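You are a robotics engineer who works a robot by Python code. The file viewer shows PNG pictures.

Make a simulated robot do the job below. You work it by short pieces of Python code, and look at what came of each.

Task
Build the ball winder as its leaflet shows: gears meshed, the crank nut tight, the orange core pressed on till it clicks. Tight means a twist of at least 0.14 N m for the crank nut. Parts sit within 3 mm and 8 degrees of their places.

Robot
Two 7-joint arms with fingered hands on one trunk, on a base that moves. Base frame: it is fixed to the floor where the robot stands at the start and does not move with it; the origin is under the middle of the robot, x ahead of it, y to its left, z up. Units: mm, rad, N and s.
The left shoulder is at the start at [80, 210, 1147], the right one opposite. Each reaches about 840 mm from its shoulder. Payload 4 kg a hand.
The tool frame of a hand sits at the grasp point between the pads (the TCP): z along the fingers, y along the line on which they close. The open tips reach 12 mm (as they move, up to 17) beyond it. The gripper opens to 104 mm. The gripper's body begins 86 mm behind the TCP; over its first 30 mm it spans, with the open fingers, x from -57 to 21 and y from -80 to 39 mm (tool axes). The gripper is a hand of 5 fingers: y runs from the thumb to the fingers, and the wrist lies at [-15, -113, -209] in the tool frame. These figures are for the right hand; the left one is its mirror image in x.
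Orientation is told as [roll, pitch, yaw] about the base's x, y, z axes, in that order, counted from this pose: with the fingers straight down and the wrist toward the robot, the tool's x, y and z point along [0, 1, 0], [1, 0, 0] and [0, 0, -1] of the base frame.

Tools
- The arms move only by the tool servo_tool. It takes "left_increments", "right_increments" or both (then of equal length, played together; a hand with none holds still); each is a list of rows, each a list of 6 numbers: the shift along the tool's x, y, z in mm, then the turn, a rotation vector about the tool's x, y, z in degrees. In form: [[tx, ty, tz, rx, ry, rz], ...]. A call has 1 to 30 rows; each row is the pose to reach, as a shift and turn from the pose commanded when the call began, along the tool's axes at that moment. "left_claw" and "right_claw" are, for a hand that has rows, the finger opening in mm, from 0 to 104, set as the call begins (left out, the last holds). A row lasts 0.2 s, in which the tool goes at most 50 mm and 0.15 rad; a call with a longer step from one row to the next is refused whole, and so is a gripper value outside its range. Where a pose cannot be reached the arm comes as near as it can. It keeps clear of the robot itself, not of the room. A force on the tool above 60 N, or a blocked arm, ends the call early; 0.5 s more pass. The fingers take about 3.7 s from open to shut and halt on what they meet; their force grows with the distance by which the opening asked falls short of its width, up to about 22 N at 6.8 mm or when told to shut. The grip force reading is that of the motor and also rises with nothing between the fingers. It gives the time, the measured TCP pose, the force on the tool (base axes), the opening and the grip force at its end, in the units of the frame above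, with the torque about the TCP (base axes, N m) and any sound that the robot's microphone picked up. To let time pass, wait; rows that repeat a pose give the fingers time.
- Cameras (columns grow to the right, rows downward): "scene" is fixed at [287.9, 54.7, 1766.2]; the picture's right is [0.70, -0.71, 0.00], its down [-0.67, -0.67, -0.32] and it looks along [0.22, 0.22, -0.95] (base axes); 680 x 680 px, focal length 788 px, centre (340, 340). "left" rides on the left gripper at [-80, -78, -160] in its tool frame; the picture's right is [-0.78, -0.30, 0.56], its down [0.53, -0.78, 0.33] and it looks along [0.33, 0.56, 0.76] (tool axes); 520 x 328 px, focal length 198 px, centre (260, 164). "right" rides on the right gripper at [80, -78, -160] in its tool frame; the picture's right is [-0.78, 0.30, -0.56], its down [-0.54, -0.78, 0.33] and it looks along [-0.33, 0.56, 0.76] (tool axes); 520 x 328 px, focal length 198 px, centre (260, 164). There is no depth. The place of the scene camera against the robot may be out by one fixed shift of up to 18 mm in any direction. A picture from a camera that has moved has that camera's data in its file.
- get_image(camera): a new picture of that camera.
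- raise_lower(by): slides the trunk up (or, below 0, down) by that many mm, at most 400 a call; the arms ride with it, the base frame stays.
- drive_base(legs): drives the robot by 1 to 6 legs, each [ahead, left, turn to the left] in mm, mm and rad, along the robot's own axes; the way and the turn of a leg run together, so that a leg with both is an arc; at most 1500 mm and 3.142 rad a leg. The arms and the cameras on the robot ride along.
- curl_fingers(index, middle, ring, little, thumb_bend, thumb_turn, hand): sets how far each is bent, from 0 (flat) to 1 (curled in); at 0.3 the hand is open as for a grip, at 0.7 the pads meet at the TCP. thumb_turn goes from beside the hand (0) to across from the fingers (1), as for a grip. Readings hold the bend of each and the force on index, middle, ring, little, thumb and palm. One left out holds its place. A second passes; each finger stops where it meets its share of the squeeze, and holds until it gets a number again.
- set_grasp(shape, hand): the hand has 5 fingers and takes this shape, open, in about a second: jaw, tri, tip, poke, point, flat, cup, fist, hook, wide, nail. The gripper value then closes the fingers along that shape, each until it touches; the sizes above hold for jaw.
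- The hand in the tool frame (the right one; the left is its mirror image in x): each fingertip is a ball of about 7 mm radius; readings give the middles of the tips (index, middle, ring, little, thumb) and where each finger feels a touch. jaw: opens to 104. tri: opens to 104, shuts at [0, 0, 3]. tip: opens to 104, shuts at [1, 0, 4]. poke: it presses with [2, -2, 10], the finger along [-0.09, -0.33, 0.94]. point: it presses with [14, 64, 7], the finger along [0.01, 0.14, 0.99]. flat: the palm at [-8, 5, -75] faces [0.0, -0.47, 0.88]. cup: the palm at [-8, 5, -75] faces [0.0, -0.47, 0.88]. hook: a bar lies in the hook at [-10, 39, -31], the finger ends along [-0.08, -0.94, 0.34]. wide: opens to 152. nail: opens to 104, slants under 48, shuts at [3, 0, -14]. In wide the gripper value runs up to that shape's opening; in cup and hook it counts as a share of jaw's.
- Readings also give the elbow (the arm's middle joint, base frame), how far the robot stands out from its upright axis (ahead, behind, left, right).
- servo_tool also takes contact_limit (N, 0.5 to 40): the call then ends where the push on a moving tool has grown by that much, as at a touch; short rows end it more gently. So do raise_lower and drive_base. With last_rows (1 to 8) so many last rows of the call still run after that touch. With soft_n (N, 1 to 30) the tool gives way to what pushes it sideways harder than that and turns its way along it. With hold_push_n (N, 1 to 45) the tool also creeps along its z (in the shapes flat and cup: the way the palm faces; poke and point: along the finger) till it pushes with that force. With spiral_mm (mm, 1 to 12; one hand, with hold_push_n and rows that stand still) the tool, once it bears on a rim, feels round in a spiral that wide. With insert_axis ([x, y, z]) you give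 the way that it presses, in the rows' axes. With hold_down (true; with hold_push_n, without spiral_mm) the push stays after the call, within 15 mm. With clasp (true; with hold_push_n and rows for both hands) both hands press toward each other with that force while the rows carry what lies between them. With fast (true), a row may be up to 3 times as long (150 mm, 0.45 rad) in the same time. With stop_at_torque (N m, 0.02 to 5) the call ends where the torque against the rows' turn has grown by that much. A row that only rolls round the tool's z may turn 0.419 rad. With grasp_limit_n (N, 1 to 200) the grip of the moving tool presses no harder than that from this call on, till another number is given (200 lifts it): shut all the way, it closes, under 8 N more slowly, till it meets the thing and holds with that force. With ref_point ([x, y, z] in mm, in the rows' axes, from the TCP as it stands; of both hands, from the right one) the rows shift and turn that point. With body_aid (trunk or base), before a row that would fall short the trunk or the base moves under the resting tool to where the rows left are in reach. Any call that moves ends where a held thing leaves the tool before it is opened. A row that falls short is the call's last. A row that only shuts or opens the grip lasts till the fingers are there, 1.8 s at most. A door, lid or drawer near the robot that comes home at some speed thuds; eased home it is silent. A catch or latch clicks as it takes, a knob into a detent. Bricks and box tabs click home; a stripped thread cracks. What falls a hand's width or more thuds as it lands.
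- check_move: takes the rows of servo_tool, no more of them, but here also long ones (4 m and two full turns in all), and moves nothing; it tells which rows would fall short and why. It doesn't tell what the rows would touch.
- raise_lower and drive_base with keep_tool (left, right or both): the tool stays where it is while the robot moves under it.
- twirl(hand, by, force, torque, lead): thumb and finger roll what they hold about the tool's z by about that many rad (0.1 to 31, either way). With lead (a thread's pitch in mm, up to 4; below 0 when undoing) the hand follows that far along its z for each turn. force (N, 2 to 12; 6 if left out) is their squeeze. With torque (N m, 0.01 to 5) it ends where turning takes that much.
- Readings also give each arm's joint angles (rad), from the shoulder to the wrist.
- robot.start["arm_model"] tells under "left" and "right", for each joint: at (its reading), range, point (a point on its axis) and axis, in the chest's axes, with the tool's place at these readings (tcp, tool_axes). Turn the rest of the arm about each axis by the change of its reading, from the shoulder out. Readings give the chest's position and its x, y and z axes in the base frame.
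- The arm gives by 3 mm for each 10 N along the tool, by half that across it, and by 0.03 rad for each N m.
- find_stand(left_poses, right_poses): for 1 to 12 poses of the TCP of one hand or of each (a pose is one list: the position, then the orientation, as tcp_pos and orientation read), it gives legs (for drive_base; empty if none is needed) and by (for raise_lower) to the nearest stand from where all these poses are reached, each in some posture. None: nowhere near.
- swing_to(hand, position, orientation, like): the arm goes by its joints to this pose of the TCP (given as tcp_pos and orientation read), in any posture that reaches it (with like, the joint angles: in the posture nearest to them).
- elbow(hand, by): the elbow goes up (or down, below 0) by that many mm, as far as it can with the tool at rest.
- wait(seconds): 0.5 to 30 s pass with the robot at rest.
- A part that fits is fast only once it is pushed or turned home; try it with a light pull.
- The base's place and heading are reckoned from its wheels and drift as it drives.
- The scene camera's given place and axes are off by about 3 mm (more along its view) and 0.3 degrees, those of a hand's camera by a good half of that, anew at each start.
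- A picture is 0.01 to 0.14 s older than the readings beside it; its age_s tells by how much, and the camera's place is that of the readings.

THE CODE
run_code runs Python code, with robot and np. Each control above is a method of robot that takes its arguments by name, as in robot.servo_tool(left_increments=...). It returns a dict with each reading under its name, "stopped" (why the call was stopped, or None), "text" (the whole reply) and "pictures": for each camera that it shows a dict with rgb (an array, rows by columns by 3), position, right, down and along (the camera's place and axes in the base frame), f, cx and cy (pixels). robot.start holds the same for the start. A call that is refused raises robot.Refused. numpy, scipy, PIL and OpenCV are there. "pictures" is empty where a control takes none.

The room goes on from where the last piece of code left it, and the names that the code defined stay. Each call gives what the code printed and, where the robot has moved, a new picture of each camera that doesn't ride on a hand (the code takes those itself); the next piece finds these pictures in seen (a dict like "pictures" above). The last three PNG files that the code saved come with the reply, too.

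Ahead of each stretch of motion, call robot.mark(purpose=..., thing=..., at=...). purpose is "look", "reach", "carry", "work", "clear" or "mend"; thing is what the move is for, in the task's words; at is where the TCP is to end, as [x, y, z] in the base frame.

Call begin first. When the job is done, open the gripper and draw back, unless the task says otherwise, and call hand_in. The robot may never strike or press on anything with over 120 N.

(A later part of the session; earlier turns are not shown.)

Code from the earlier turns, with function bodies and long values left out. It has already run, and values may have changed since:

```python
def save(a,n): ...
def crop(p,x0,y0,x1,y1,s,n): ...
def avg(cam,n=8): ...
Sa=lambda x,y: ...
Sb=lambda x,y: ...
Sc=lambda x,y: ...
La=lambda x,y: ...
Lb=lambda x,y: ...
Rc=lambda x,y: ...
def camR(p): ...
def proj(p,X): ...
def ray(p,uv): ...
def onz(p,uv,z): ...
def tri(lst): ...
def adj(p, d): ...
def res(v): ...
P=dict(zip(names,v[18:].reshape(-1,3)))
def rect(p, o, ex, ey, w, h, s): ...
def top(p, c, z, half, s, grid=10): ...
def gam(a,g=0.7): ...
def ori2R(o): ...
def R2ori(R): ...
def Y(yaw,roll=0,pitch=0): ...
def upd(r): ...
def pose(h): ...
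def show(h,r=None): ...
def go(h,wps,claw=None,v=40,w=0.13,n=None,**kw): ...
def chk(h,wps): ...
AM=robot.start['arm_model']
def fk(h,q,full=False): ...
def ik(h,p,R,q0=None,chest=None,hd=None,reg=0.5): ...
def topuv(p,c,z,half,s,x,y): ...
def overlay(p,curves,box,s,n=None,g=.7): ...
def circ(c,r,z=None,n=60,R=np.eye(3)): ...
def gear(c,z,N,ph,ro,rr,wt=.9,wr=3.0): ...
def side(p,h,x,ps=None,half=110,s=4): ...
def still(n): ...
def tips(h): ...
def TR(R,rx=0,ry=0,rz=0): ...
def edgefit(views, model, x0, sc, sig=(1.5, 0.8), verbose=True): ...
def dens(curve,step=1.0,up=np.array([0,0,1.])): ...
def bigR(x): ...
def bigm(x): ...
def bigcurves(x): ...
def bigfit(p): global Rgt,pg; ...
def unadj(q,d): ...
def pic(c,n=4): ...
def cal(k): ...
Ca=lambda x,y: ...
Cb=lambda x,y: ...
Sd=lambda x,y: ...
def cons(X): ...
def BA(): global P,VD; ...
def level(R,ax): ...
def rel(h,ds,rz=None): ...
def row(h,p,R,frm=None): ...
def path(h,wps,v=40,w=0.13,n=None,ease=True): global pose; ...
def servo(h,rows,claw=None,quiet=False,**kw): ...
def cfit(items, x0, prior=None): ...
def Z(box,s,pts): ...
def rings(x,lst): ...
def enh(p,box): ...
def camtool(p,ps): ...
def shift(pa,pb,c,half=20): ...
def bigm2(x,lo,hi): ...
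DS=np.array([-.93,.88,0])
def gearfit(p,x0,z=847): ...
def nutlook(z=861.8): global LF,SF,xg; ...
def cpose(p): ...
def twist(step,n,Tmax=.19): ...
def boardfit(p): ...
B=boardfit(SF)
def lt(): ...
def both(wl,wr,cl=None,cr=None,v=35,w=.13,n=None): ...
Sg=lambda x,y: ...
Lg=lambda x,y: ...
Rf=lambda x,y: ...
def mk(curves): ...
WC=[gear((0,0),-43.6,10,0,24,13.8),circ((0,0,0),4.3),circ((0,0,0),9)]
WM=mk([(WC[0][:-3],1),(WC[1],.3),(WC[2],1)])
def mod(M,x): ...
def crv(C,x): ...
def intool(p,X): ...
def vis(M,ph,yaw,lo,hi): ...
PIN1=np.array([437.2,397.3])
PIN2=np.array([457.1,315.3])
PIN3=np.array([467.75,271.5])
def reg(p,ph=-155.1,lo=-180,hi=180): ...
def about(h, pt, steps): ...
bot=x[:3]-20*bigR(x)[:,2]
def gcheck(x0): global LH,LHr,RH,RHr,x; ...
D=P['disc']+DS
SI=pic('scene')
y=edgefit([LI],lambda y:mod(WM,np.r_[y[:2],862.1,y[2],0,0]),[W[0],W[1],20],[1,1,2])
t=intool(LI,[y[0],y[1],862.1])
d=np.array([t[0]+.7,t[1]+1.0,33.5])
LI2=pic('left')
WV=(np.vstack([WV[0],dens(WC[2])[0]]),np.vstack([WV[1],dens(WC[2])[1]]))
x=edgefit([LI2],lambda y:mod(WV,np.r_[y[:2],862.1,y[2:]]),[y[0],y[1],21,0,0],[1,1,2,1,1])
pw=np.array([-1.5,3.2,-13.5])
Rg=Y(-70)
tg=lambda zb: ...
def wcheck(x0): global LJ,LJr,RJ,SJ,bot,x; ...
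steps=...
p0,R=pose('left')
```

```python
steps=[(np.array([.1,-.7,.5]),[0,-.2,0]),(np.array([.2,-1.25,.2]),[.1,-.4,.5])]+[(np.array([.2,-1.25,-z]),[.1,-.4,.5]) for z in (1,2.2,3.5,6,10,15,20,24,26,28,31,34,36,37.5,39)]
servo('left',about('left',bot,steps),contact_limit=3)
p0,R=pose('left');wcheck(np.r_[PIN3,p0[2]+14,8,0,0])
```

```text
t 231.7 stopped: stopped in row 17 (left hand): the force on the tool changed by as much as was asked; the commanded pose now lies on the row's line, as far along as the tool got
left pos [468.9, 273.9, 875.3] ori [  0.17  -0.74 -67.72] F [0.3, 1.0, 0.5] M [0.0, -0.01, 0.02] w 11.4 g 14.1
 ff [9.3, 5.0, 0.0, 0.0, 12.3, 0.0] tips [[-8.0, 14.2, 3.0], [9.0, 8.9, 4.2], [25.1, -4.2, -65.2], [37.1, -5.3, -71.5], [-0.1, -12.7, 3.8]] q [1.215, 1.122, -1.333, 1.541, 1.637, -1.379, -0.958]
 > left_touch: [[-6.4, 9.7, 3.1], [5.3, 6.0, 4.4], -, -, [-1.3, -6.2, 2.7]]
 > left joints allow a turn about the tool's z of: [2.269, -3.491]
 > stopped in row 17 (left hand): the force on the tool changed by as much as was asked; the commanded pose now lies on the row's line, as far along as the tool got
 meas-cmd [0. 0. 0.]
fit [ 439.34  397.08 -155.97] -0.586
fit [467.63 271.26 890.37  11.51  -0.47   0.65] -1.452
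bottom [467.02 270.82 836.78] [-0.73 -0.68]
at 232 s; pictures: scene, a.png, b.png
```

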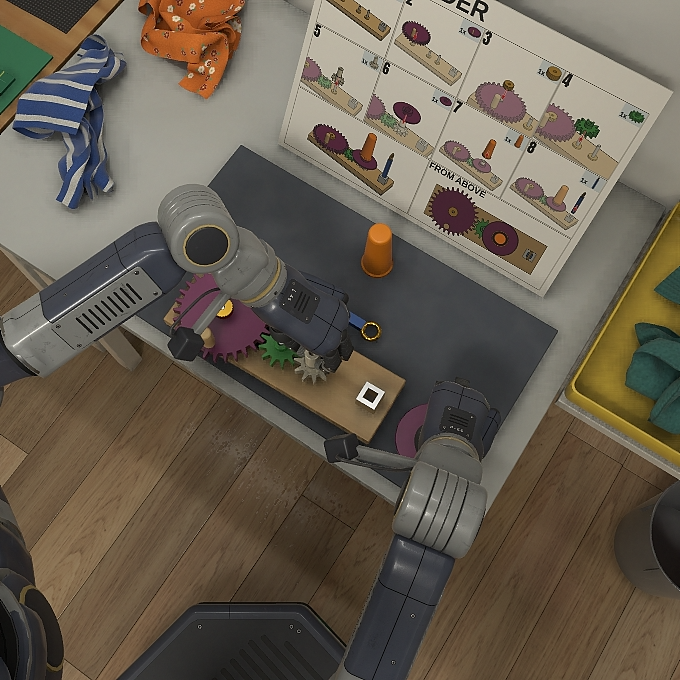

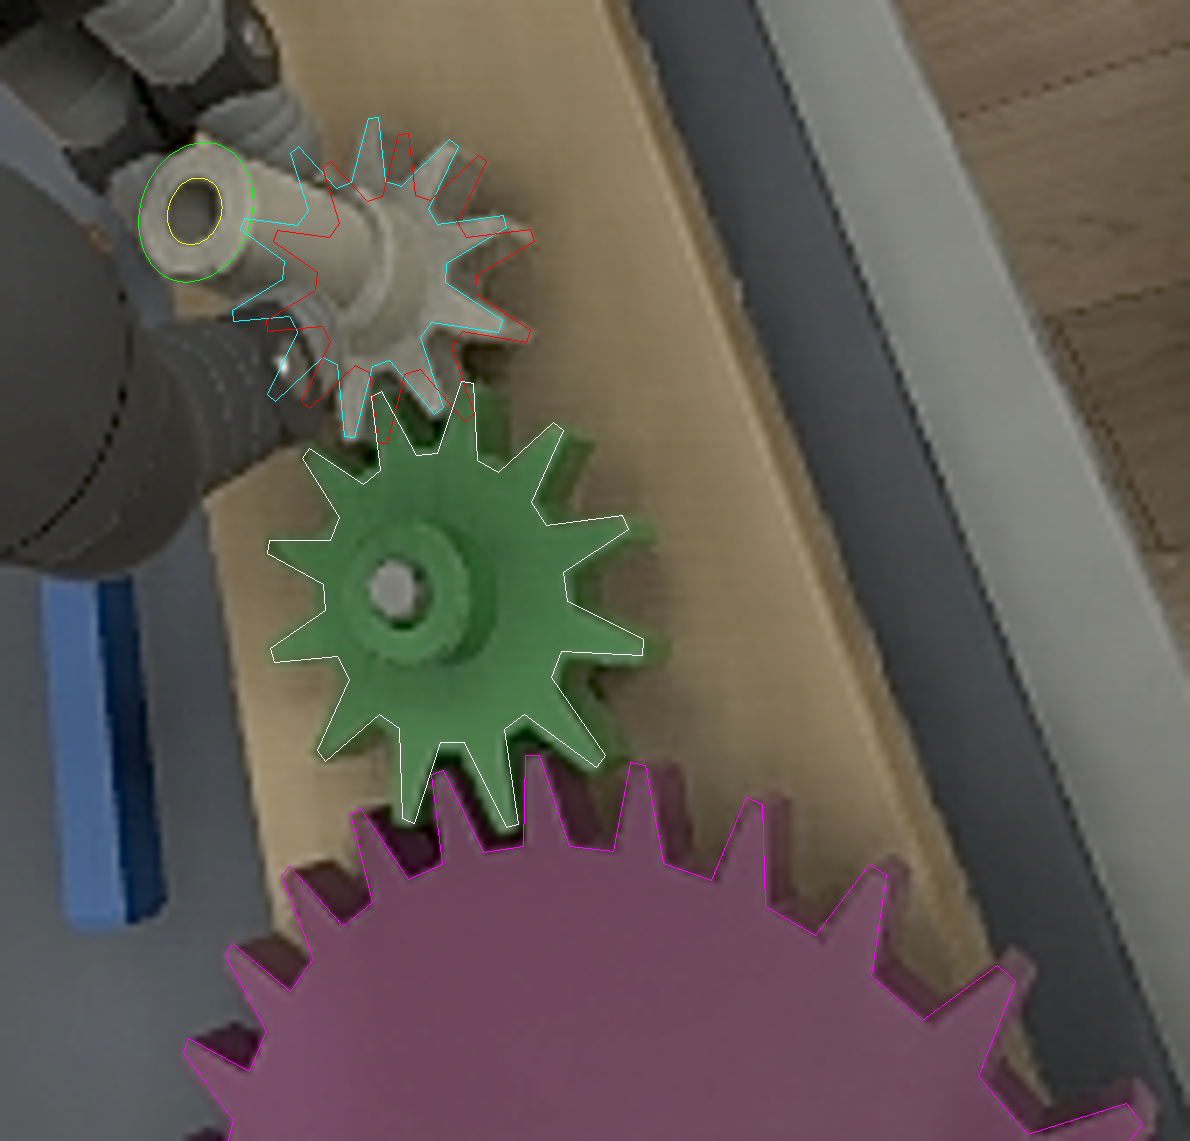

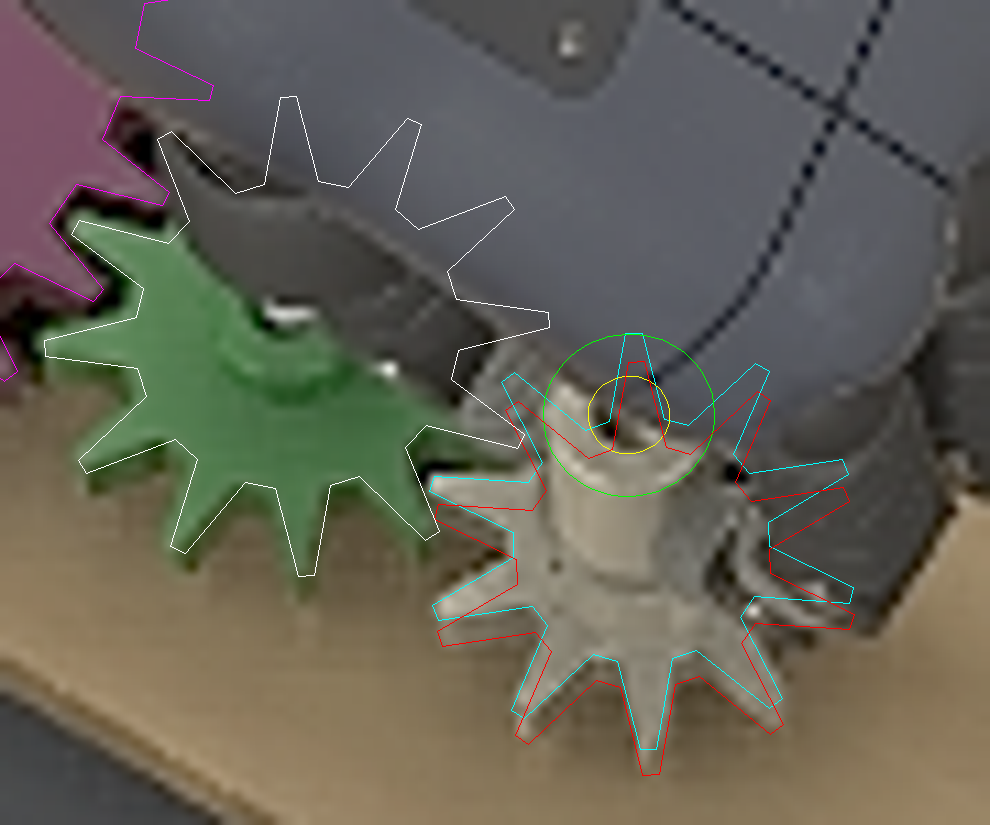

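```python
DC=[circ((0,0,0),9.4),circ((0,0,0),15),circ((0,0,-11),44)]
DM=mk([(DC[0],.6),(DC[1],1),(DC[2],1.5)])
y=edgefit([RJ,cal('L'),cal('R')][:1],lambda y:mod(DM,np.r_[y[:2],823.8,0,0,0]),D[:2],[1,1]);tD=intool(RJ,[y[0],y[1],823.8]);print(tD)
overlay(RJ,crv(DC,np.r_[y[:2],823.8,0,0,0])+[circ(y,15,812.8),circ(y,44,808.8)],(185,160,285,260),10,'a.png')
robot.mark(purpose='clear',thing='white spindle gear',at=[470,275,925])
servo('left',still(1),claw=30,quiet=True)
C=P['core']+DS
robot.mark(purpose='reach',thing='orange core',at=[631,320,917])
go('left',[((472,275,922),Y(-68)),((615,315,928),Y(-68)),((C[0],C[1],917),Y(-68))],claw=48,v=28)
LK=pic('left');SK=pic('scene');crop(gam(LK['rgb']),0,0,520,328,2,'b.png')
```

```text
fit [508.48 109.76] -0.6
[-0.53 -0.27 31.21]
t 235.4 stopped: None
left pos [631.0, 320.0, 915.6] ori [ -0.23  -0.06 -68.24] F [-0.7, -0.3, 0.7] M [0.02, 0.0, -0.03] w 47.4 g 0.0
 ff [0.1, 0.0, 0.0, 0.1, 0.0, 0.0] tips [[-8.0, 29.8, 2.6], [9.2, 31.0, 4.3], [24.8, -7.1, -55.0], [35.7, -8.9, -62.7], [0.3, -31.7, 4.0]] q [0.649, 1.41, -1.147, 0.553, 1.754, -1.497, -1.339]
 > left joints allow a turn about the tool's z of: [0.175, -3.316]
 meas-cmd [-0.28  0.17 -1.4 ]
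at 235 s; pictures: scene, a.png, b.png
```

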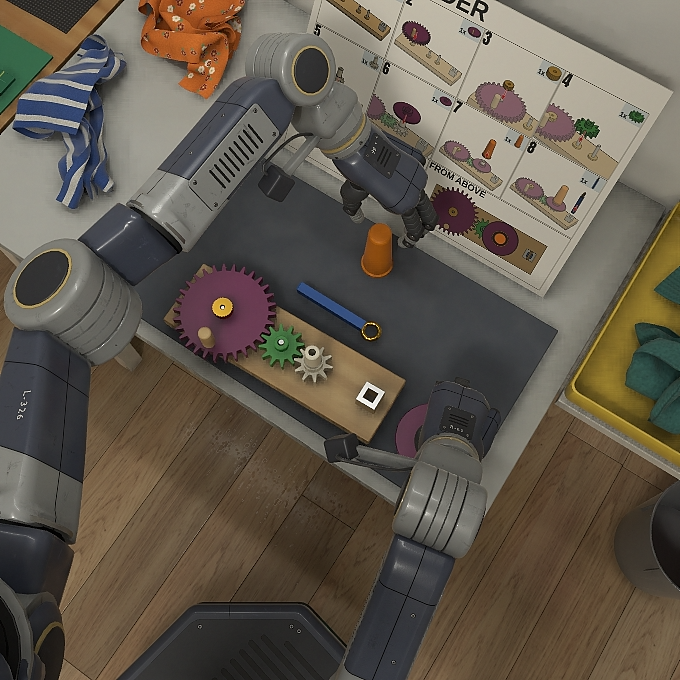

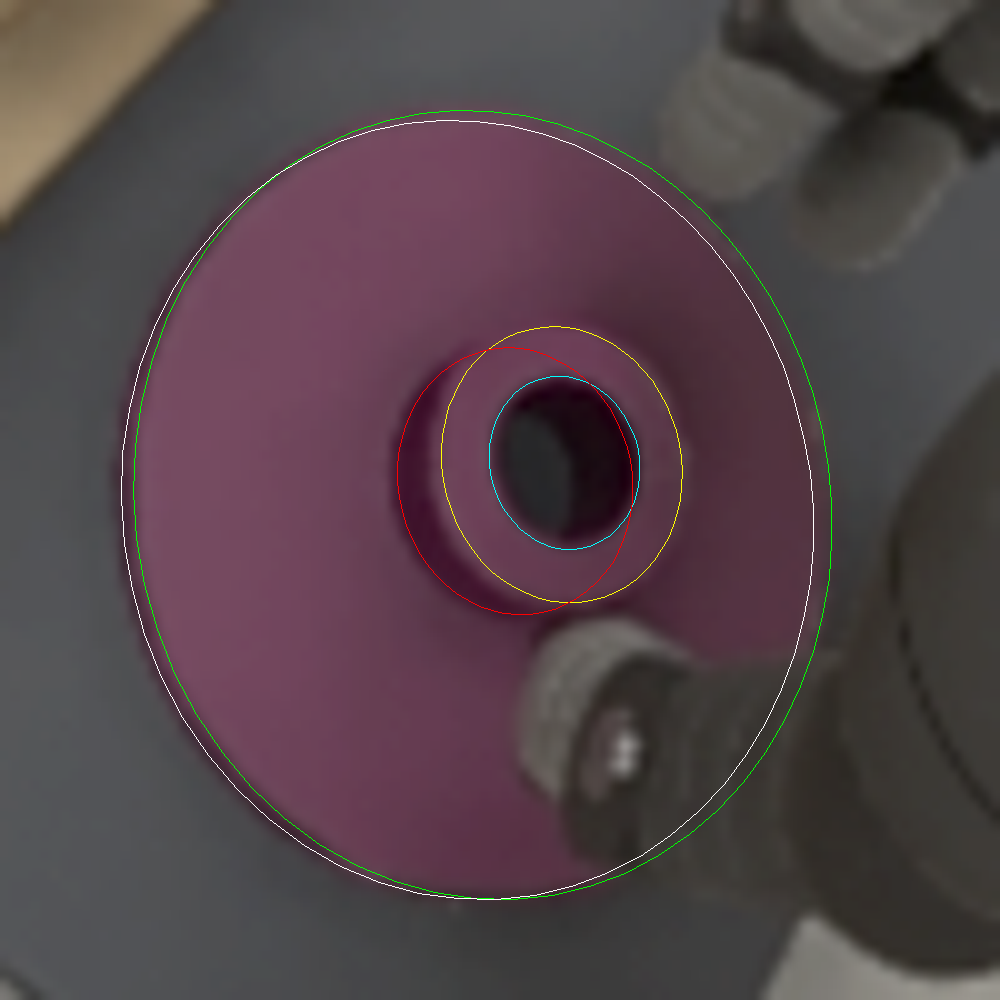

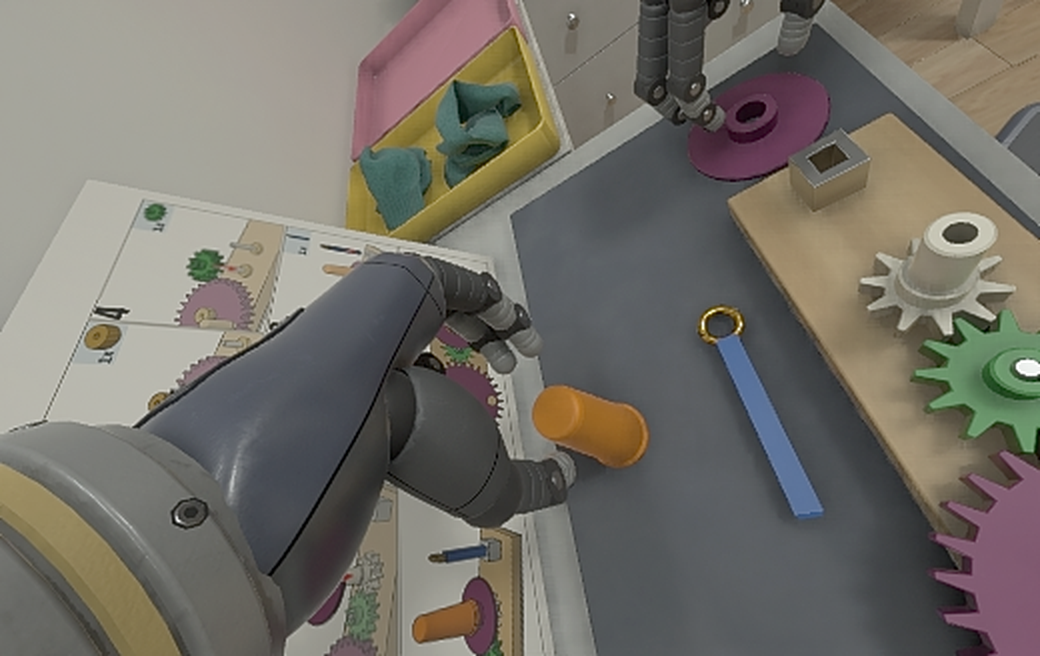

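```python
DC=[circ((0,0,0),9.4),circ((0,0,0),15.4),circ((0,0,-10),44.7)]
DM=mk([(DC[0],.6),(DC[2],1.5)])
robot.mark(purpose='reach',thing='purple disc',at=[509,110,825])
servo('right',[[0,0,z,0,0,0] for z in (6,15,24,28.5,30.7)],claw=39)
servo('right',still(2),claw=0,grasp_limit_n=11)
RK=pic('right')
robot.mark(purpose='carry',thing='purple disc',at=[468,271,875])
servo('right',[[0,0,-3,0,0,0],[0,0,-8,0,0,0],[0,0,-12,0,0,0]])
RK2=pic('right');bx=(190,155,310,275)
save(np.hstack([overlay(RK,[],bx,6),overlay(RK2,[],bx,6)]),'a.png')
```

```text
t 236.7 stopped: None
right pos [508.1, 108.4, 825.5] ori [-0.06 -0.23 24.92] F [-0.7, -0.1, 0.4] M [-0.01, 0.01, -0.03] w 39.6 g 0.0
 ff [0.0, 0.0, 0.0, 0.0, 0.1, 0.0] tips [[8.6, 26.9, 3.8], [-9.0, 26.2, 3.9], [-25.2, -7.3, -54.6], [-35.8, -9.0, -61.7], [0.2, -27.6, 3.2]] q [-1.045, 0.663, 0.588, 1.408, -0.363, -1.306, -0.021]
 > right joints allow a turn about the tool's z of: [1.92, -1.92]
 meas-cmd [-1.71 -0.78  1.2 ]
t 238.4 stopped: None
right pos [508.1, 108.4, 825.5] ori [-0.06 -0.23 24.92] F [1.3, 0.1, -0.6] M [0.03, 0.01, 0.02] w 25.9 g 8.7
 ff [4.2, 3.0, 0.1, 0.1, 7.0, 0.0] tips [[9.4, 19.0, 3.8], [-9.7, 19.4, 3.5], [-25.0, -7.1, -61.2], [-35.2, -8.1, -67.4], [0.0, -20.9, 3.0]] q [-1.045, 0.663, 0.588, 1.408, -0.365, -1.306, -0.021]
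 > left_mean force: [0.13, -0.05, -0.11]
 > right_mean force: [0.03, -0.04, 0.17]
 > right_touch: [[5.3, 15.3, 2.9], [-6.1, 14.1, 3.1], -, -, [1.4, -15.2, 3.2]]
 > right joints allow a turn about the tool's z of: [1.92, -1.92]
 meas-cmd [-1.71 -0.78  1.2 ]
t 239.9 stopped: None
right pos [508.1, 108.9, 836.0] ori [-0.06 -0.29 24.92] F [0.6, 0.0, -1.4] M [0.03, -0.01, -0.02] w 24.7 g 11.1
 ff [5.0, 4.1, 0.1, 0.0, 9.2, 0.0] tips [[9.4, 19.0, 3.8], [-7.9, 19.2, 5.1], [-25.0, -4.3, -66.1], [-37.3, -5.0, -69.9], [0.0, -20.9, 3.0]] q [-1.04, 0.684, 0.581, 1.419, -0.372, -1.335, -0.028]
 > right_touch: [[6.1, 15.1, 4.2], [-6.3, 14.2, 4.3], -, -, [1.3, -14.5, 3.3]]
 > right joints allow a turn about the tool's z of: [1.92, -2.094]
 meas-cmd [-1.71 -0.28 -0.3 ]
at 240 s; pictures: scene, a.png
```

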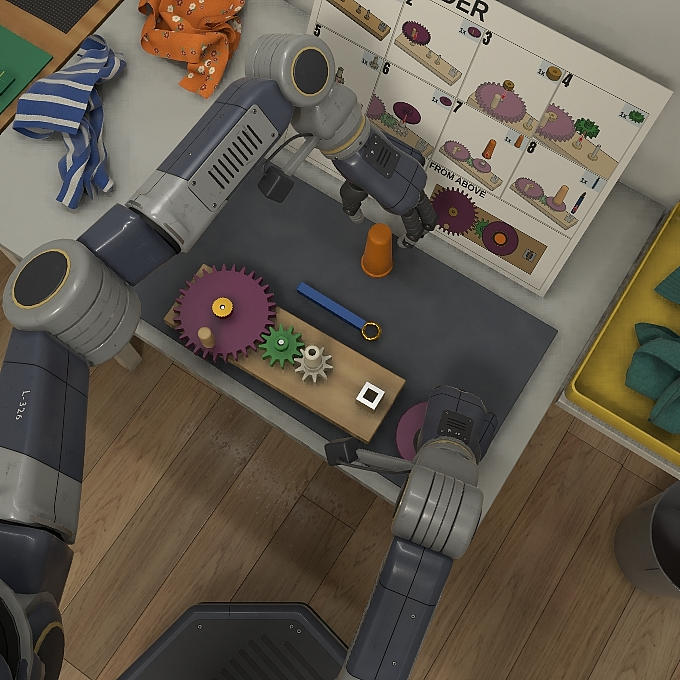

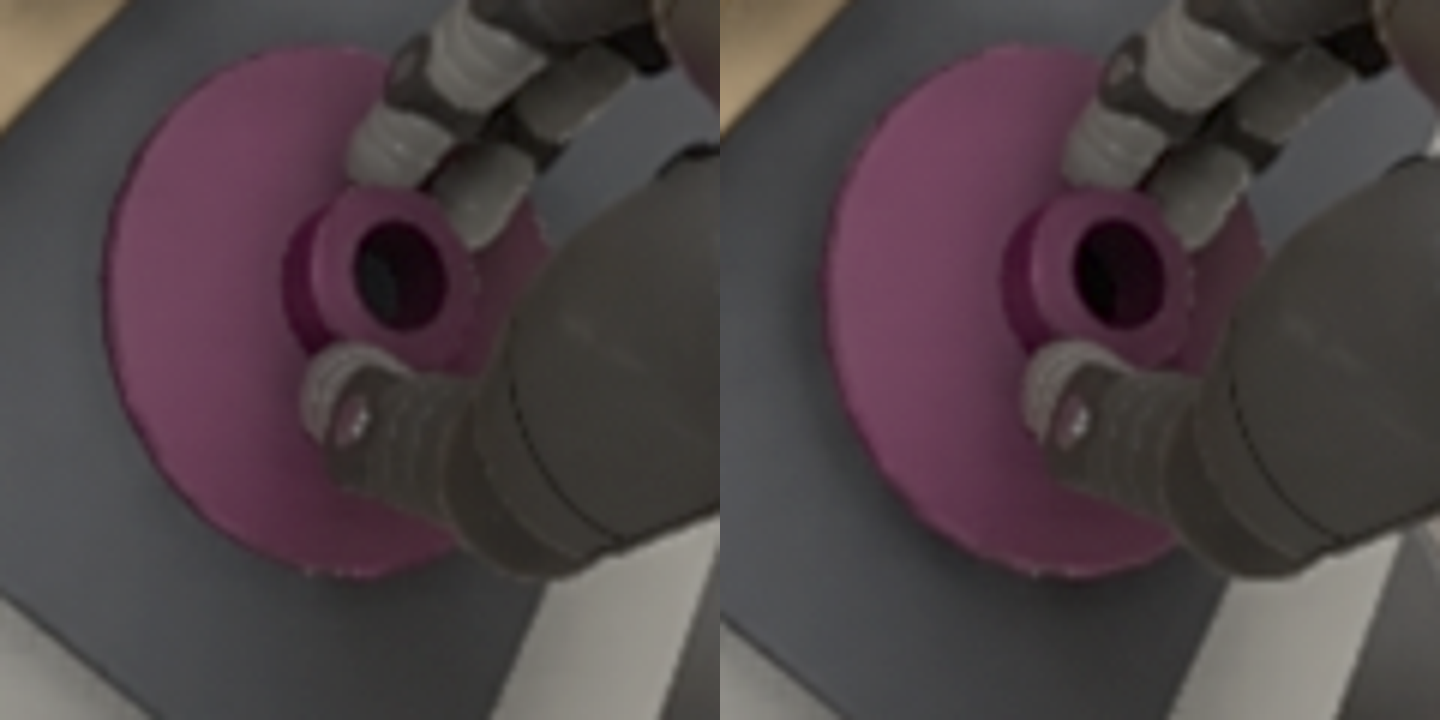

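```python
xw=edgefit([SK],lambda y:mod(WM,np.r_[y[:2],889.3,y[2:]]),[*PIN3,11,0,0],[1,1,2,1,1])
# register the resting left camera on the spindle
yl=edgefit([LK],lambda y:mod(WM,np.r_[y[:2],889.3,y[2],xw[3:]]),[*PIN3,11],[1,1,2])
LKo=np.r_[xw[:2]-yl[:2],0];SP=xw[:2].copy()
DV=vis(DM,0,25,30,200);DV=(np.vstack([DV[0],dens(DC[0],.6)[0]]),np.vstack([DV[1],dens(DC[0],.6)[1]]))
y=edgefit([RK],lambda y:mod(DV,np.r_[y[:2],823.3,0,0,0]),D[:2],[1,1]);pd=intool(RK,[y[0],y[1],823.3]);print(pd)
Rg=Y(25);tg=lambda zb:np.r_[SP,zb+14.6]-Rg@pd+[1.2,0,0]
go('right',[((509,112,885),Rg),((492,190,922),Rg),(tg(905)+[1,-4,0],Rg),(tg(894),Rg)],v=28)
def dcheck(zb):
    global RL,LL,RLr,LLr,x,bot
    RL=pic('right');LL=pic('left');RLr=reg(RL,-155.8);LLr=dict(LL,position=LK['position']+LKo,right=LK['right'],down=LK['down'],along=LK['along'])
    p0,R=cpose(RL);x0=np.r_[p0+R@pd+RLr['position']-RL['position'],0,0]
    x=edgefit([RLr,LLr],lambda y:mod(DV,np.r_[y[:3],0,y[3:]]),x0,[1,1,1,1,1],sig=(2,1.2,.8,.8));x=np.r_[x[:3],0,x[3:]]
    bot=x[:3]-14.6*bigR(x)[:,2];print('x0',x0,'bottom',bot,bot[:2]-SP)
    overlay(RLr,crv(DC,x)+[gear(PIN2,845.2,12,18.4,28,17.8)],(130,100,320,280),6,'a.png');overlay(LLr,crv(DC,x)+[gear(PIN2,845.2,12,18.4,28,17.8),gear(SP,845.5,10,xw[2],24,13.8)],(390,40,520,230),6,'b.png')
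dcheck(894)
```

```text
fit [468.13 271.86  14.2   -0.04   0.11] -0.995
fit [467.86 272.41  14.28] -0.841
fit [509.87 109.31] -0.748
[-1.72  0.67  3.03]
t 242.3 stopped: None
right pos [466.8, 274.1, 912.4] ori [-0.11 -0.23 24.92] F [-0.2, -0.4, 0.0] M [0.0, 0.01, 0.02] w 24.7 g 11.4
 ff [5.1, 4.1, 0.0, 0.0, 9.2, 0.0] tips [[8.7, 18.0, 3.6], [-7.9, 19.2, 5.1], [-25.0, -4.3, -66.1], [-37.3, -5.0, -69.9], [0.0, -20.9, 3.0]] q [-1.164, 1.052, 0.408, 0.993, -0.606, -1.363, 0.335]
 > right_touch: [[5.7, 14.7, 4.2], [-6.1, 13.8, 3.8], -, -, [0.8, -15.2, 3.1]]
 > right joints allow a turn about the tool's z of: [0.873, -1.571]
 meas-cmd [-1.2   0.96  0.77]
fit [ 437.38  397.38 -155.73] -0.596
fit [467.43 273.94 910.82  -2.31   1.53] -0.838
x0 [467.74 272.95 910.22   0.     0.  ] bottom [467.04 273.35 896.23] [-1.09  1.49]
at 242 s; pictures: scene, a.png, b.png
```

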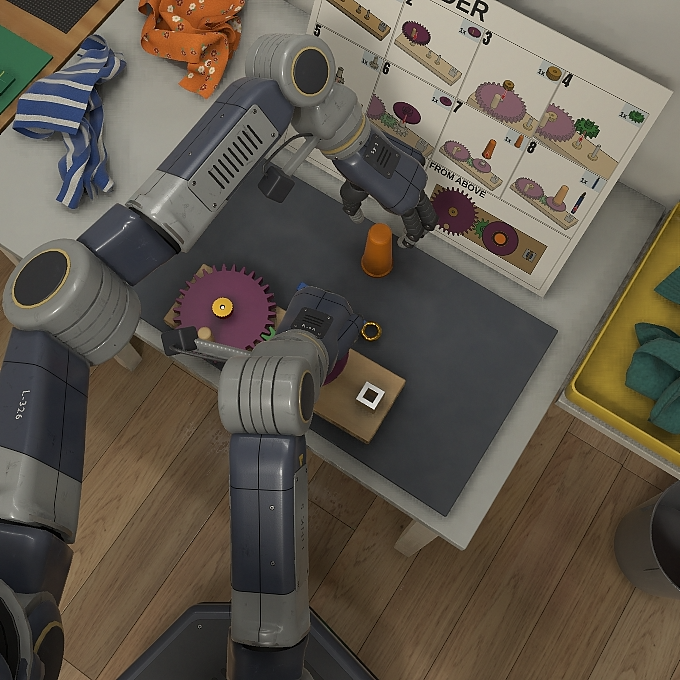

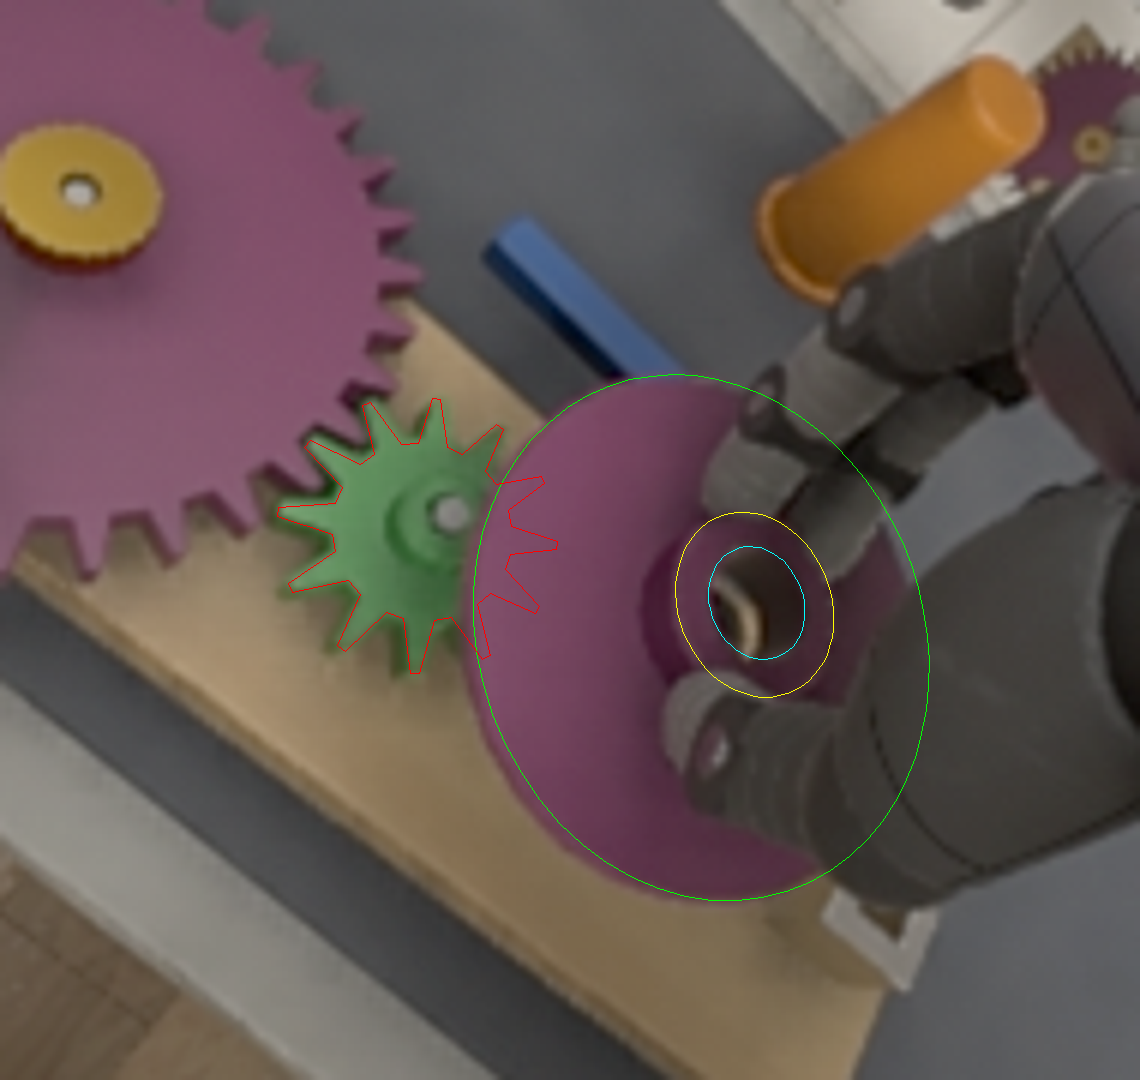

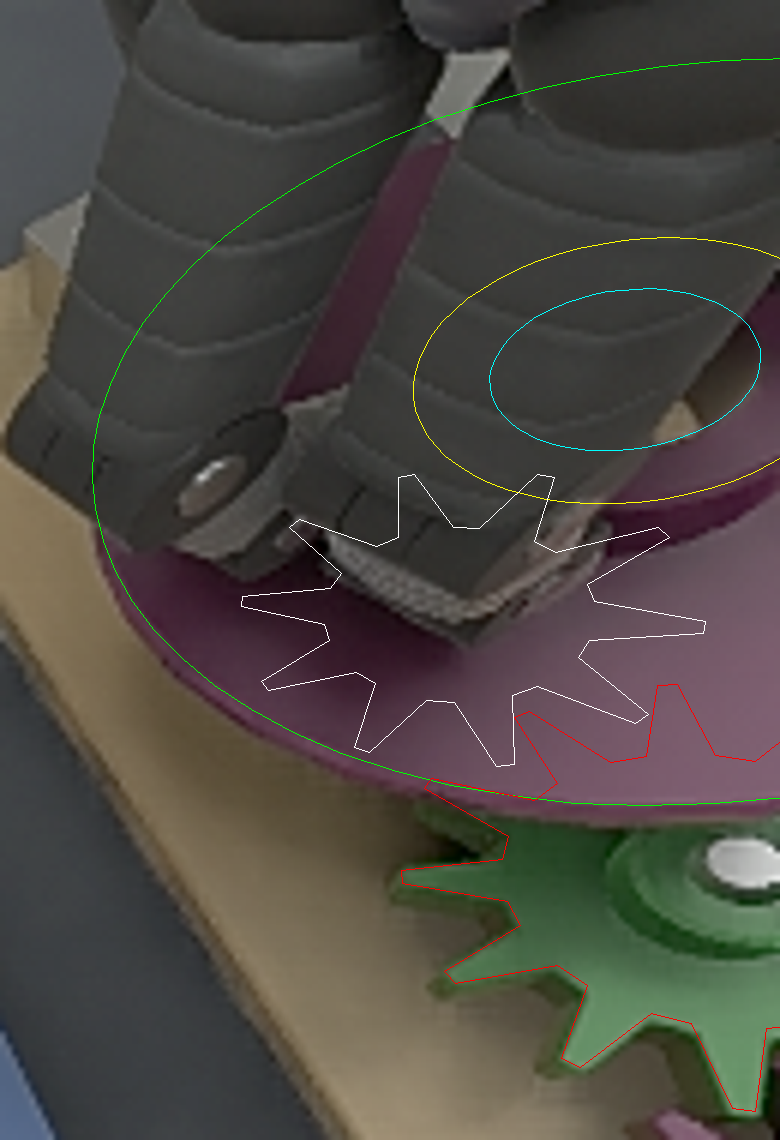

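```python
steps=[(np.array([.5,-.9,-2]),[.4,-.3,0])]+[(np.array([.7,-1.35,-z]),[.7,-.4,0]) for z in (4,5.5,6.8,8,9.5,12,16,21,26,31,34,36,37.5,39,40.5,42)]
servo('right',about('right',bot,steps),contact_limit=3)
dcheck(858)
```

```text
t 245.9 stopped: stopped in row 15 (right hand): the force on the tool changed by as much as was asked; the commanded pose now lies on the row's line, as far along as the tool got
right pos [467.0, 272.5, 876.0] ori [ 0.11 -0.92 24.87] F [-0.3, -0.1, -0.3] M [0.02, 0.0, -0.05] w 25.3 g 11.7
 ff [4.7, 3.9, 0.0, 0.0, 9.7, 0.0] tips [[8.7, 18.0, 3.6], [-9.3, 18.6, 2.5], [-25.0, -4.3, -66.1], [-37.3, -5.0, -69.9], [0.1, -20.5, 1.8]] q [-1.175, 0.984, 0.435, 0.986, -0.606, -1.276, 0.358]
 > right_touch: [[5.9, 13.9, 3.7], [-6.4, 13.8, 2.9], -, -, [1.2, -15.0, 2.3]]
 > right joints allow a turn about the tool's z of: [0.873, -1.571]
 > stopped in row 15 (right hand): the force on the tool changed by as much as was asked; the commanded pose now lies on the row's line, as far along as the tool got
 meas-cmd [0. 0. 0.]
fit [ 437.36  397.39 -155.73] -0.605
fit [467.3  272.59 874.9   -0.6    0.97] -0.894
x0 [468.63 272.31 872.83   0.     0.  ] bottom [467.06 272.44 860.31] [-1.08  0.58]
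at 246 s; pictures: scene, a.png, b.png
```

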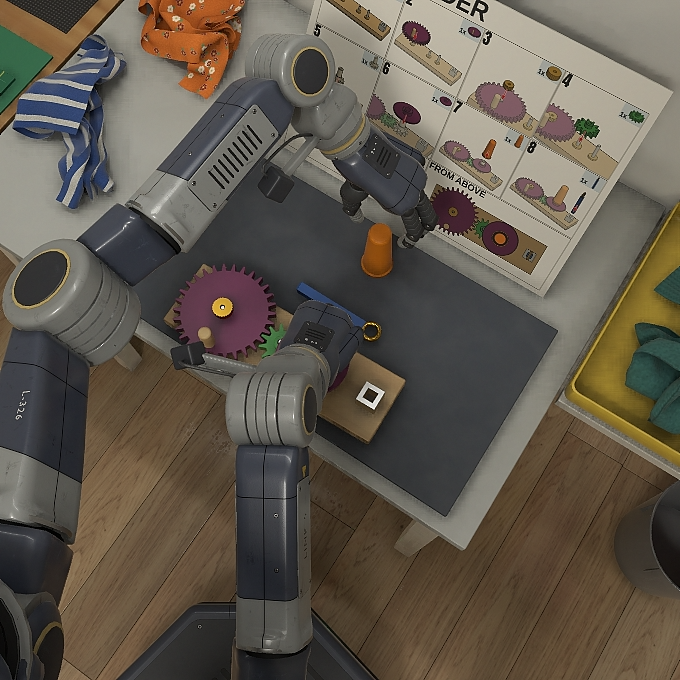

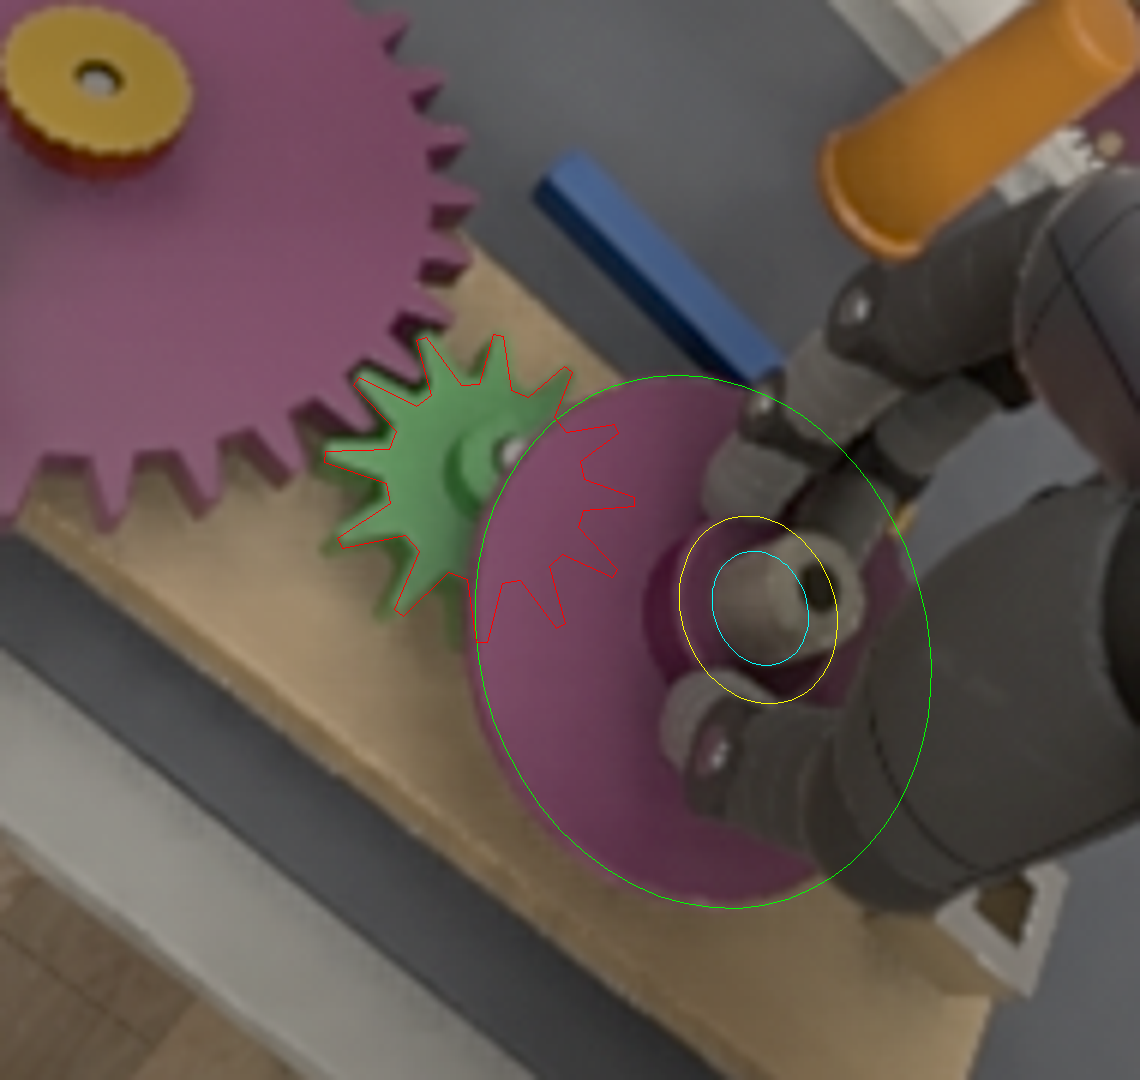

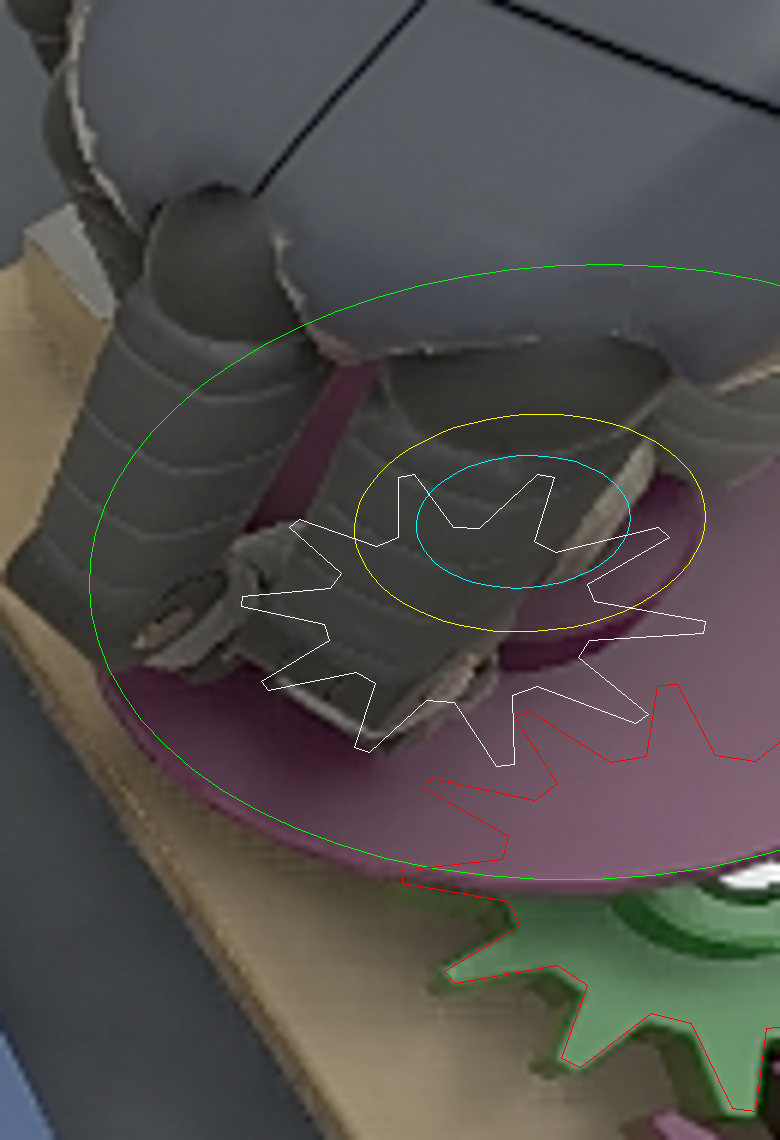

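```python
LKr=dict(LK,position=LK['position']+LKo)
gc=np.array([545,315,820.5])
save(gam(np.hstack([top(SK,gc,820.5,80,5),top(LKr,gc,820.5,80,5)])),'a.png')
sk=B['sock']
save(gam(np.hstack([top(SK,sk,855,24,10,5),top(LKr,sk,855,24,10,5),top(RJ,sk,855,24,10,5)])),'b.png')
a=np.radians(-76.4);U=np.array([np.cos(a),np.sin(a),0]);Wv=np.array([-U[1],U[0],0]);Zv=np.array([0,0,1.])
Rover=np.array([-Zv,-Wv,-U]).T;Rshake=np.array([Zv,Wv,-U]).T;Lshake=np.array([-Zv,Wv,U]).T
print([np.linalg.det(m) for m in(Rover,Rshake,Lshake)])
rng=np.random.default_rng(0)
def best(h,p,R,**k):
    rg=np.array(AM[h]['range']);o=[ik(h,p,R,None if i==0 else rng.uniform(rg[:,0],rg[:,1])*.7,reg=.05,**k) for i in range(6)];return min(o,key=lambda a:round(a[1]))
print('over',best('right',np.r_[sk[:2],915],Rover));print('pickR',best('right',[550,285,820],Y(11.5)))
print('shakeR',ik('right',np.r_[sk[:2],912],Rshake));print('pickL',ik('left',[541,330,820],Y(11.5)))
for p in([550,200,950],[560,240,930],[540,170,960]): print(p,ik('left',p,Lshake),ik('right',np.array(p)+[0,0,45],Rshake))
```

```text
[np.float64(1.0), np.float64(1.0), np.float64(1.0)]
over (array([-0.35,  1.23, -1.7 ,  0.03, -0.07,  1.91, -0.39]), np.float64(31.610686721821455))
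pickR (array([-0.93,  1.29,  0.32,  0.16, -0.78, -0.97,  0.86]), np.float64(0.07839630294543118))
shakeR (array([-1.24,  0.76,  1.49,  1.26,  0.86, -1.22, -0.18]), np.float64(0.004181111405460692))
pickL (array([ 1.  ,  0.63, -0.97,  1.63,  0.37, -1.33,  0.28]), np.float64(0.005901903686449447))
[550, 200, 950] (array([ 1.41,  0.69, -1.48,  1.5 ,  2.25, -0.65,  0.01]), np.float64(0.006125097223532921)) (array([-1.02,  0.94,  1.27,  1.18,  0.7 , -1.22, -0.  ]), np.float64(0.0031350771401602))
[560, 240, 930] (array([ 1.31,  0.59, -1.19,  1.33,  2.11, -0.88,  0.  ]), np.float64(0.005523614751320471)) (array([-0.99,  0.98,  1.26,  0.99,  0.71, -1.1 , -0.11]), np.float64(0.003629117132280127))
[540, 170, 960] (array([ 1.24,  0.34, -1.03,  1.61,  1.69, -0.88,  0.27]), np.float64(0.006915476143933236)) (array([-1.03,  0.91,  1.29,  1.3 ,  0.7 , -1.32,  0.05]), np.float64(0.002954141211301741))
at 246 s; pictures: a.png, b.png
```

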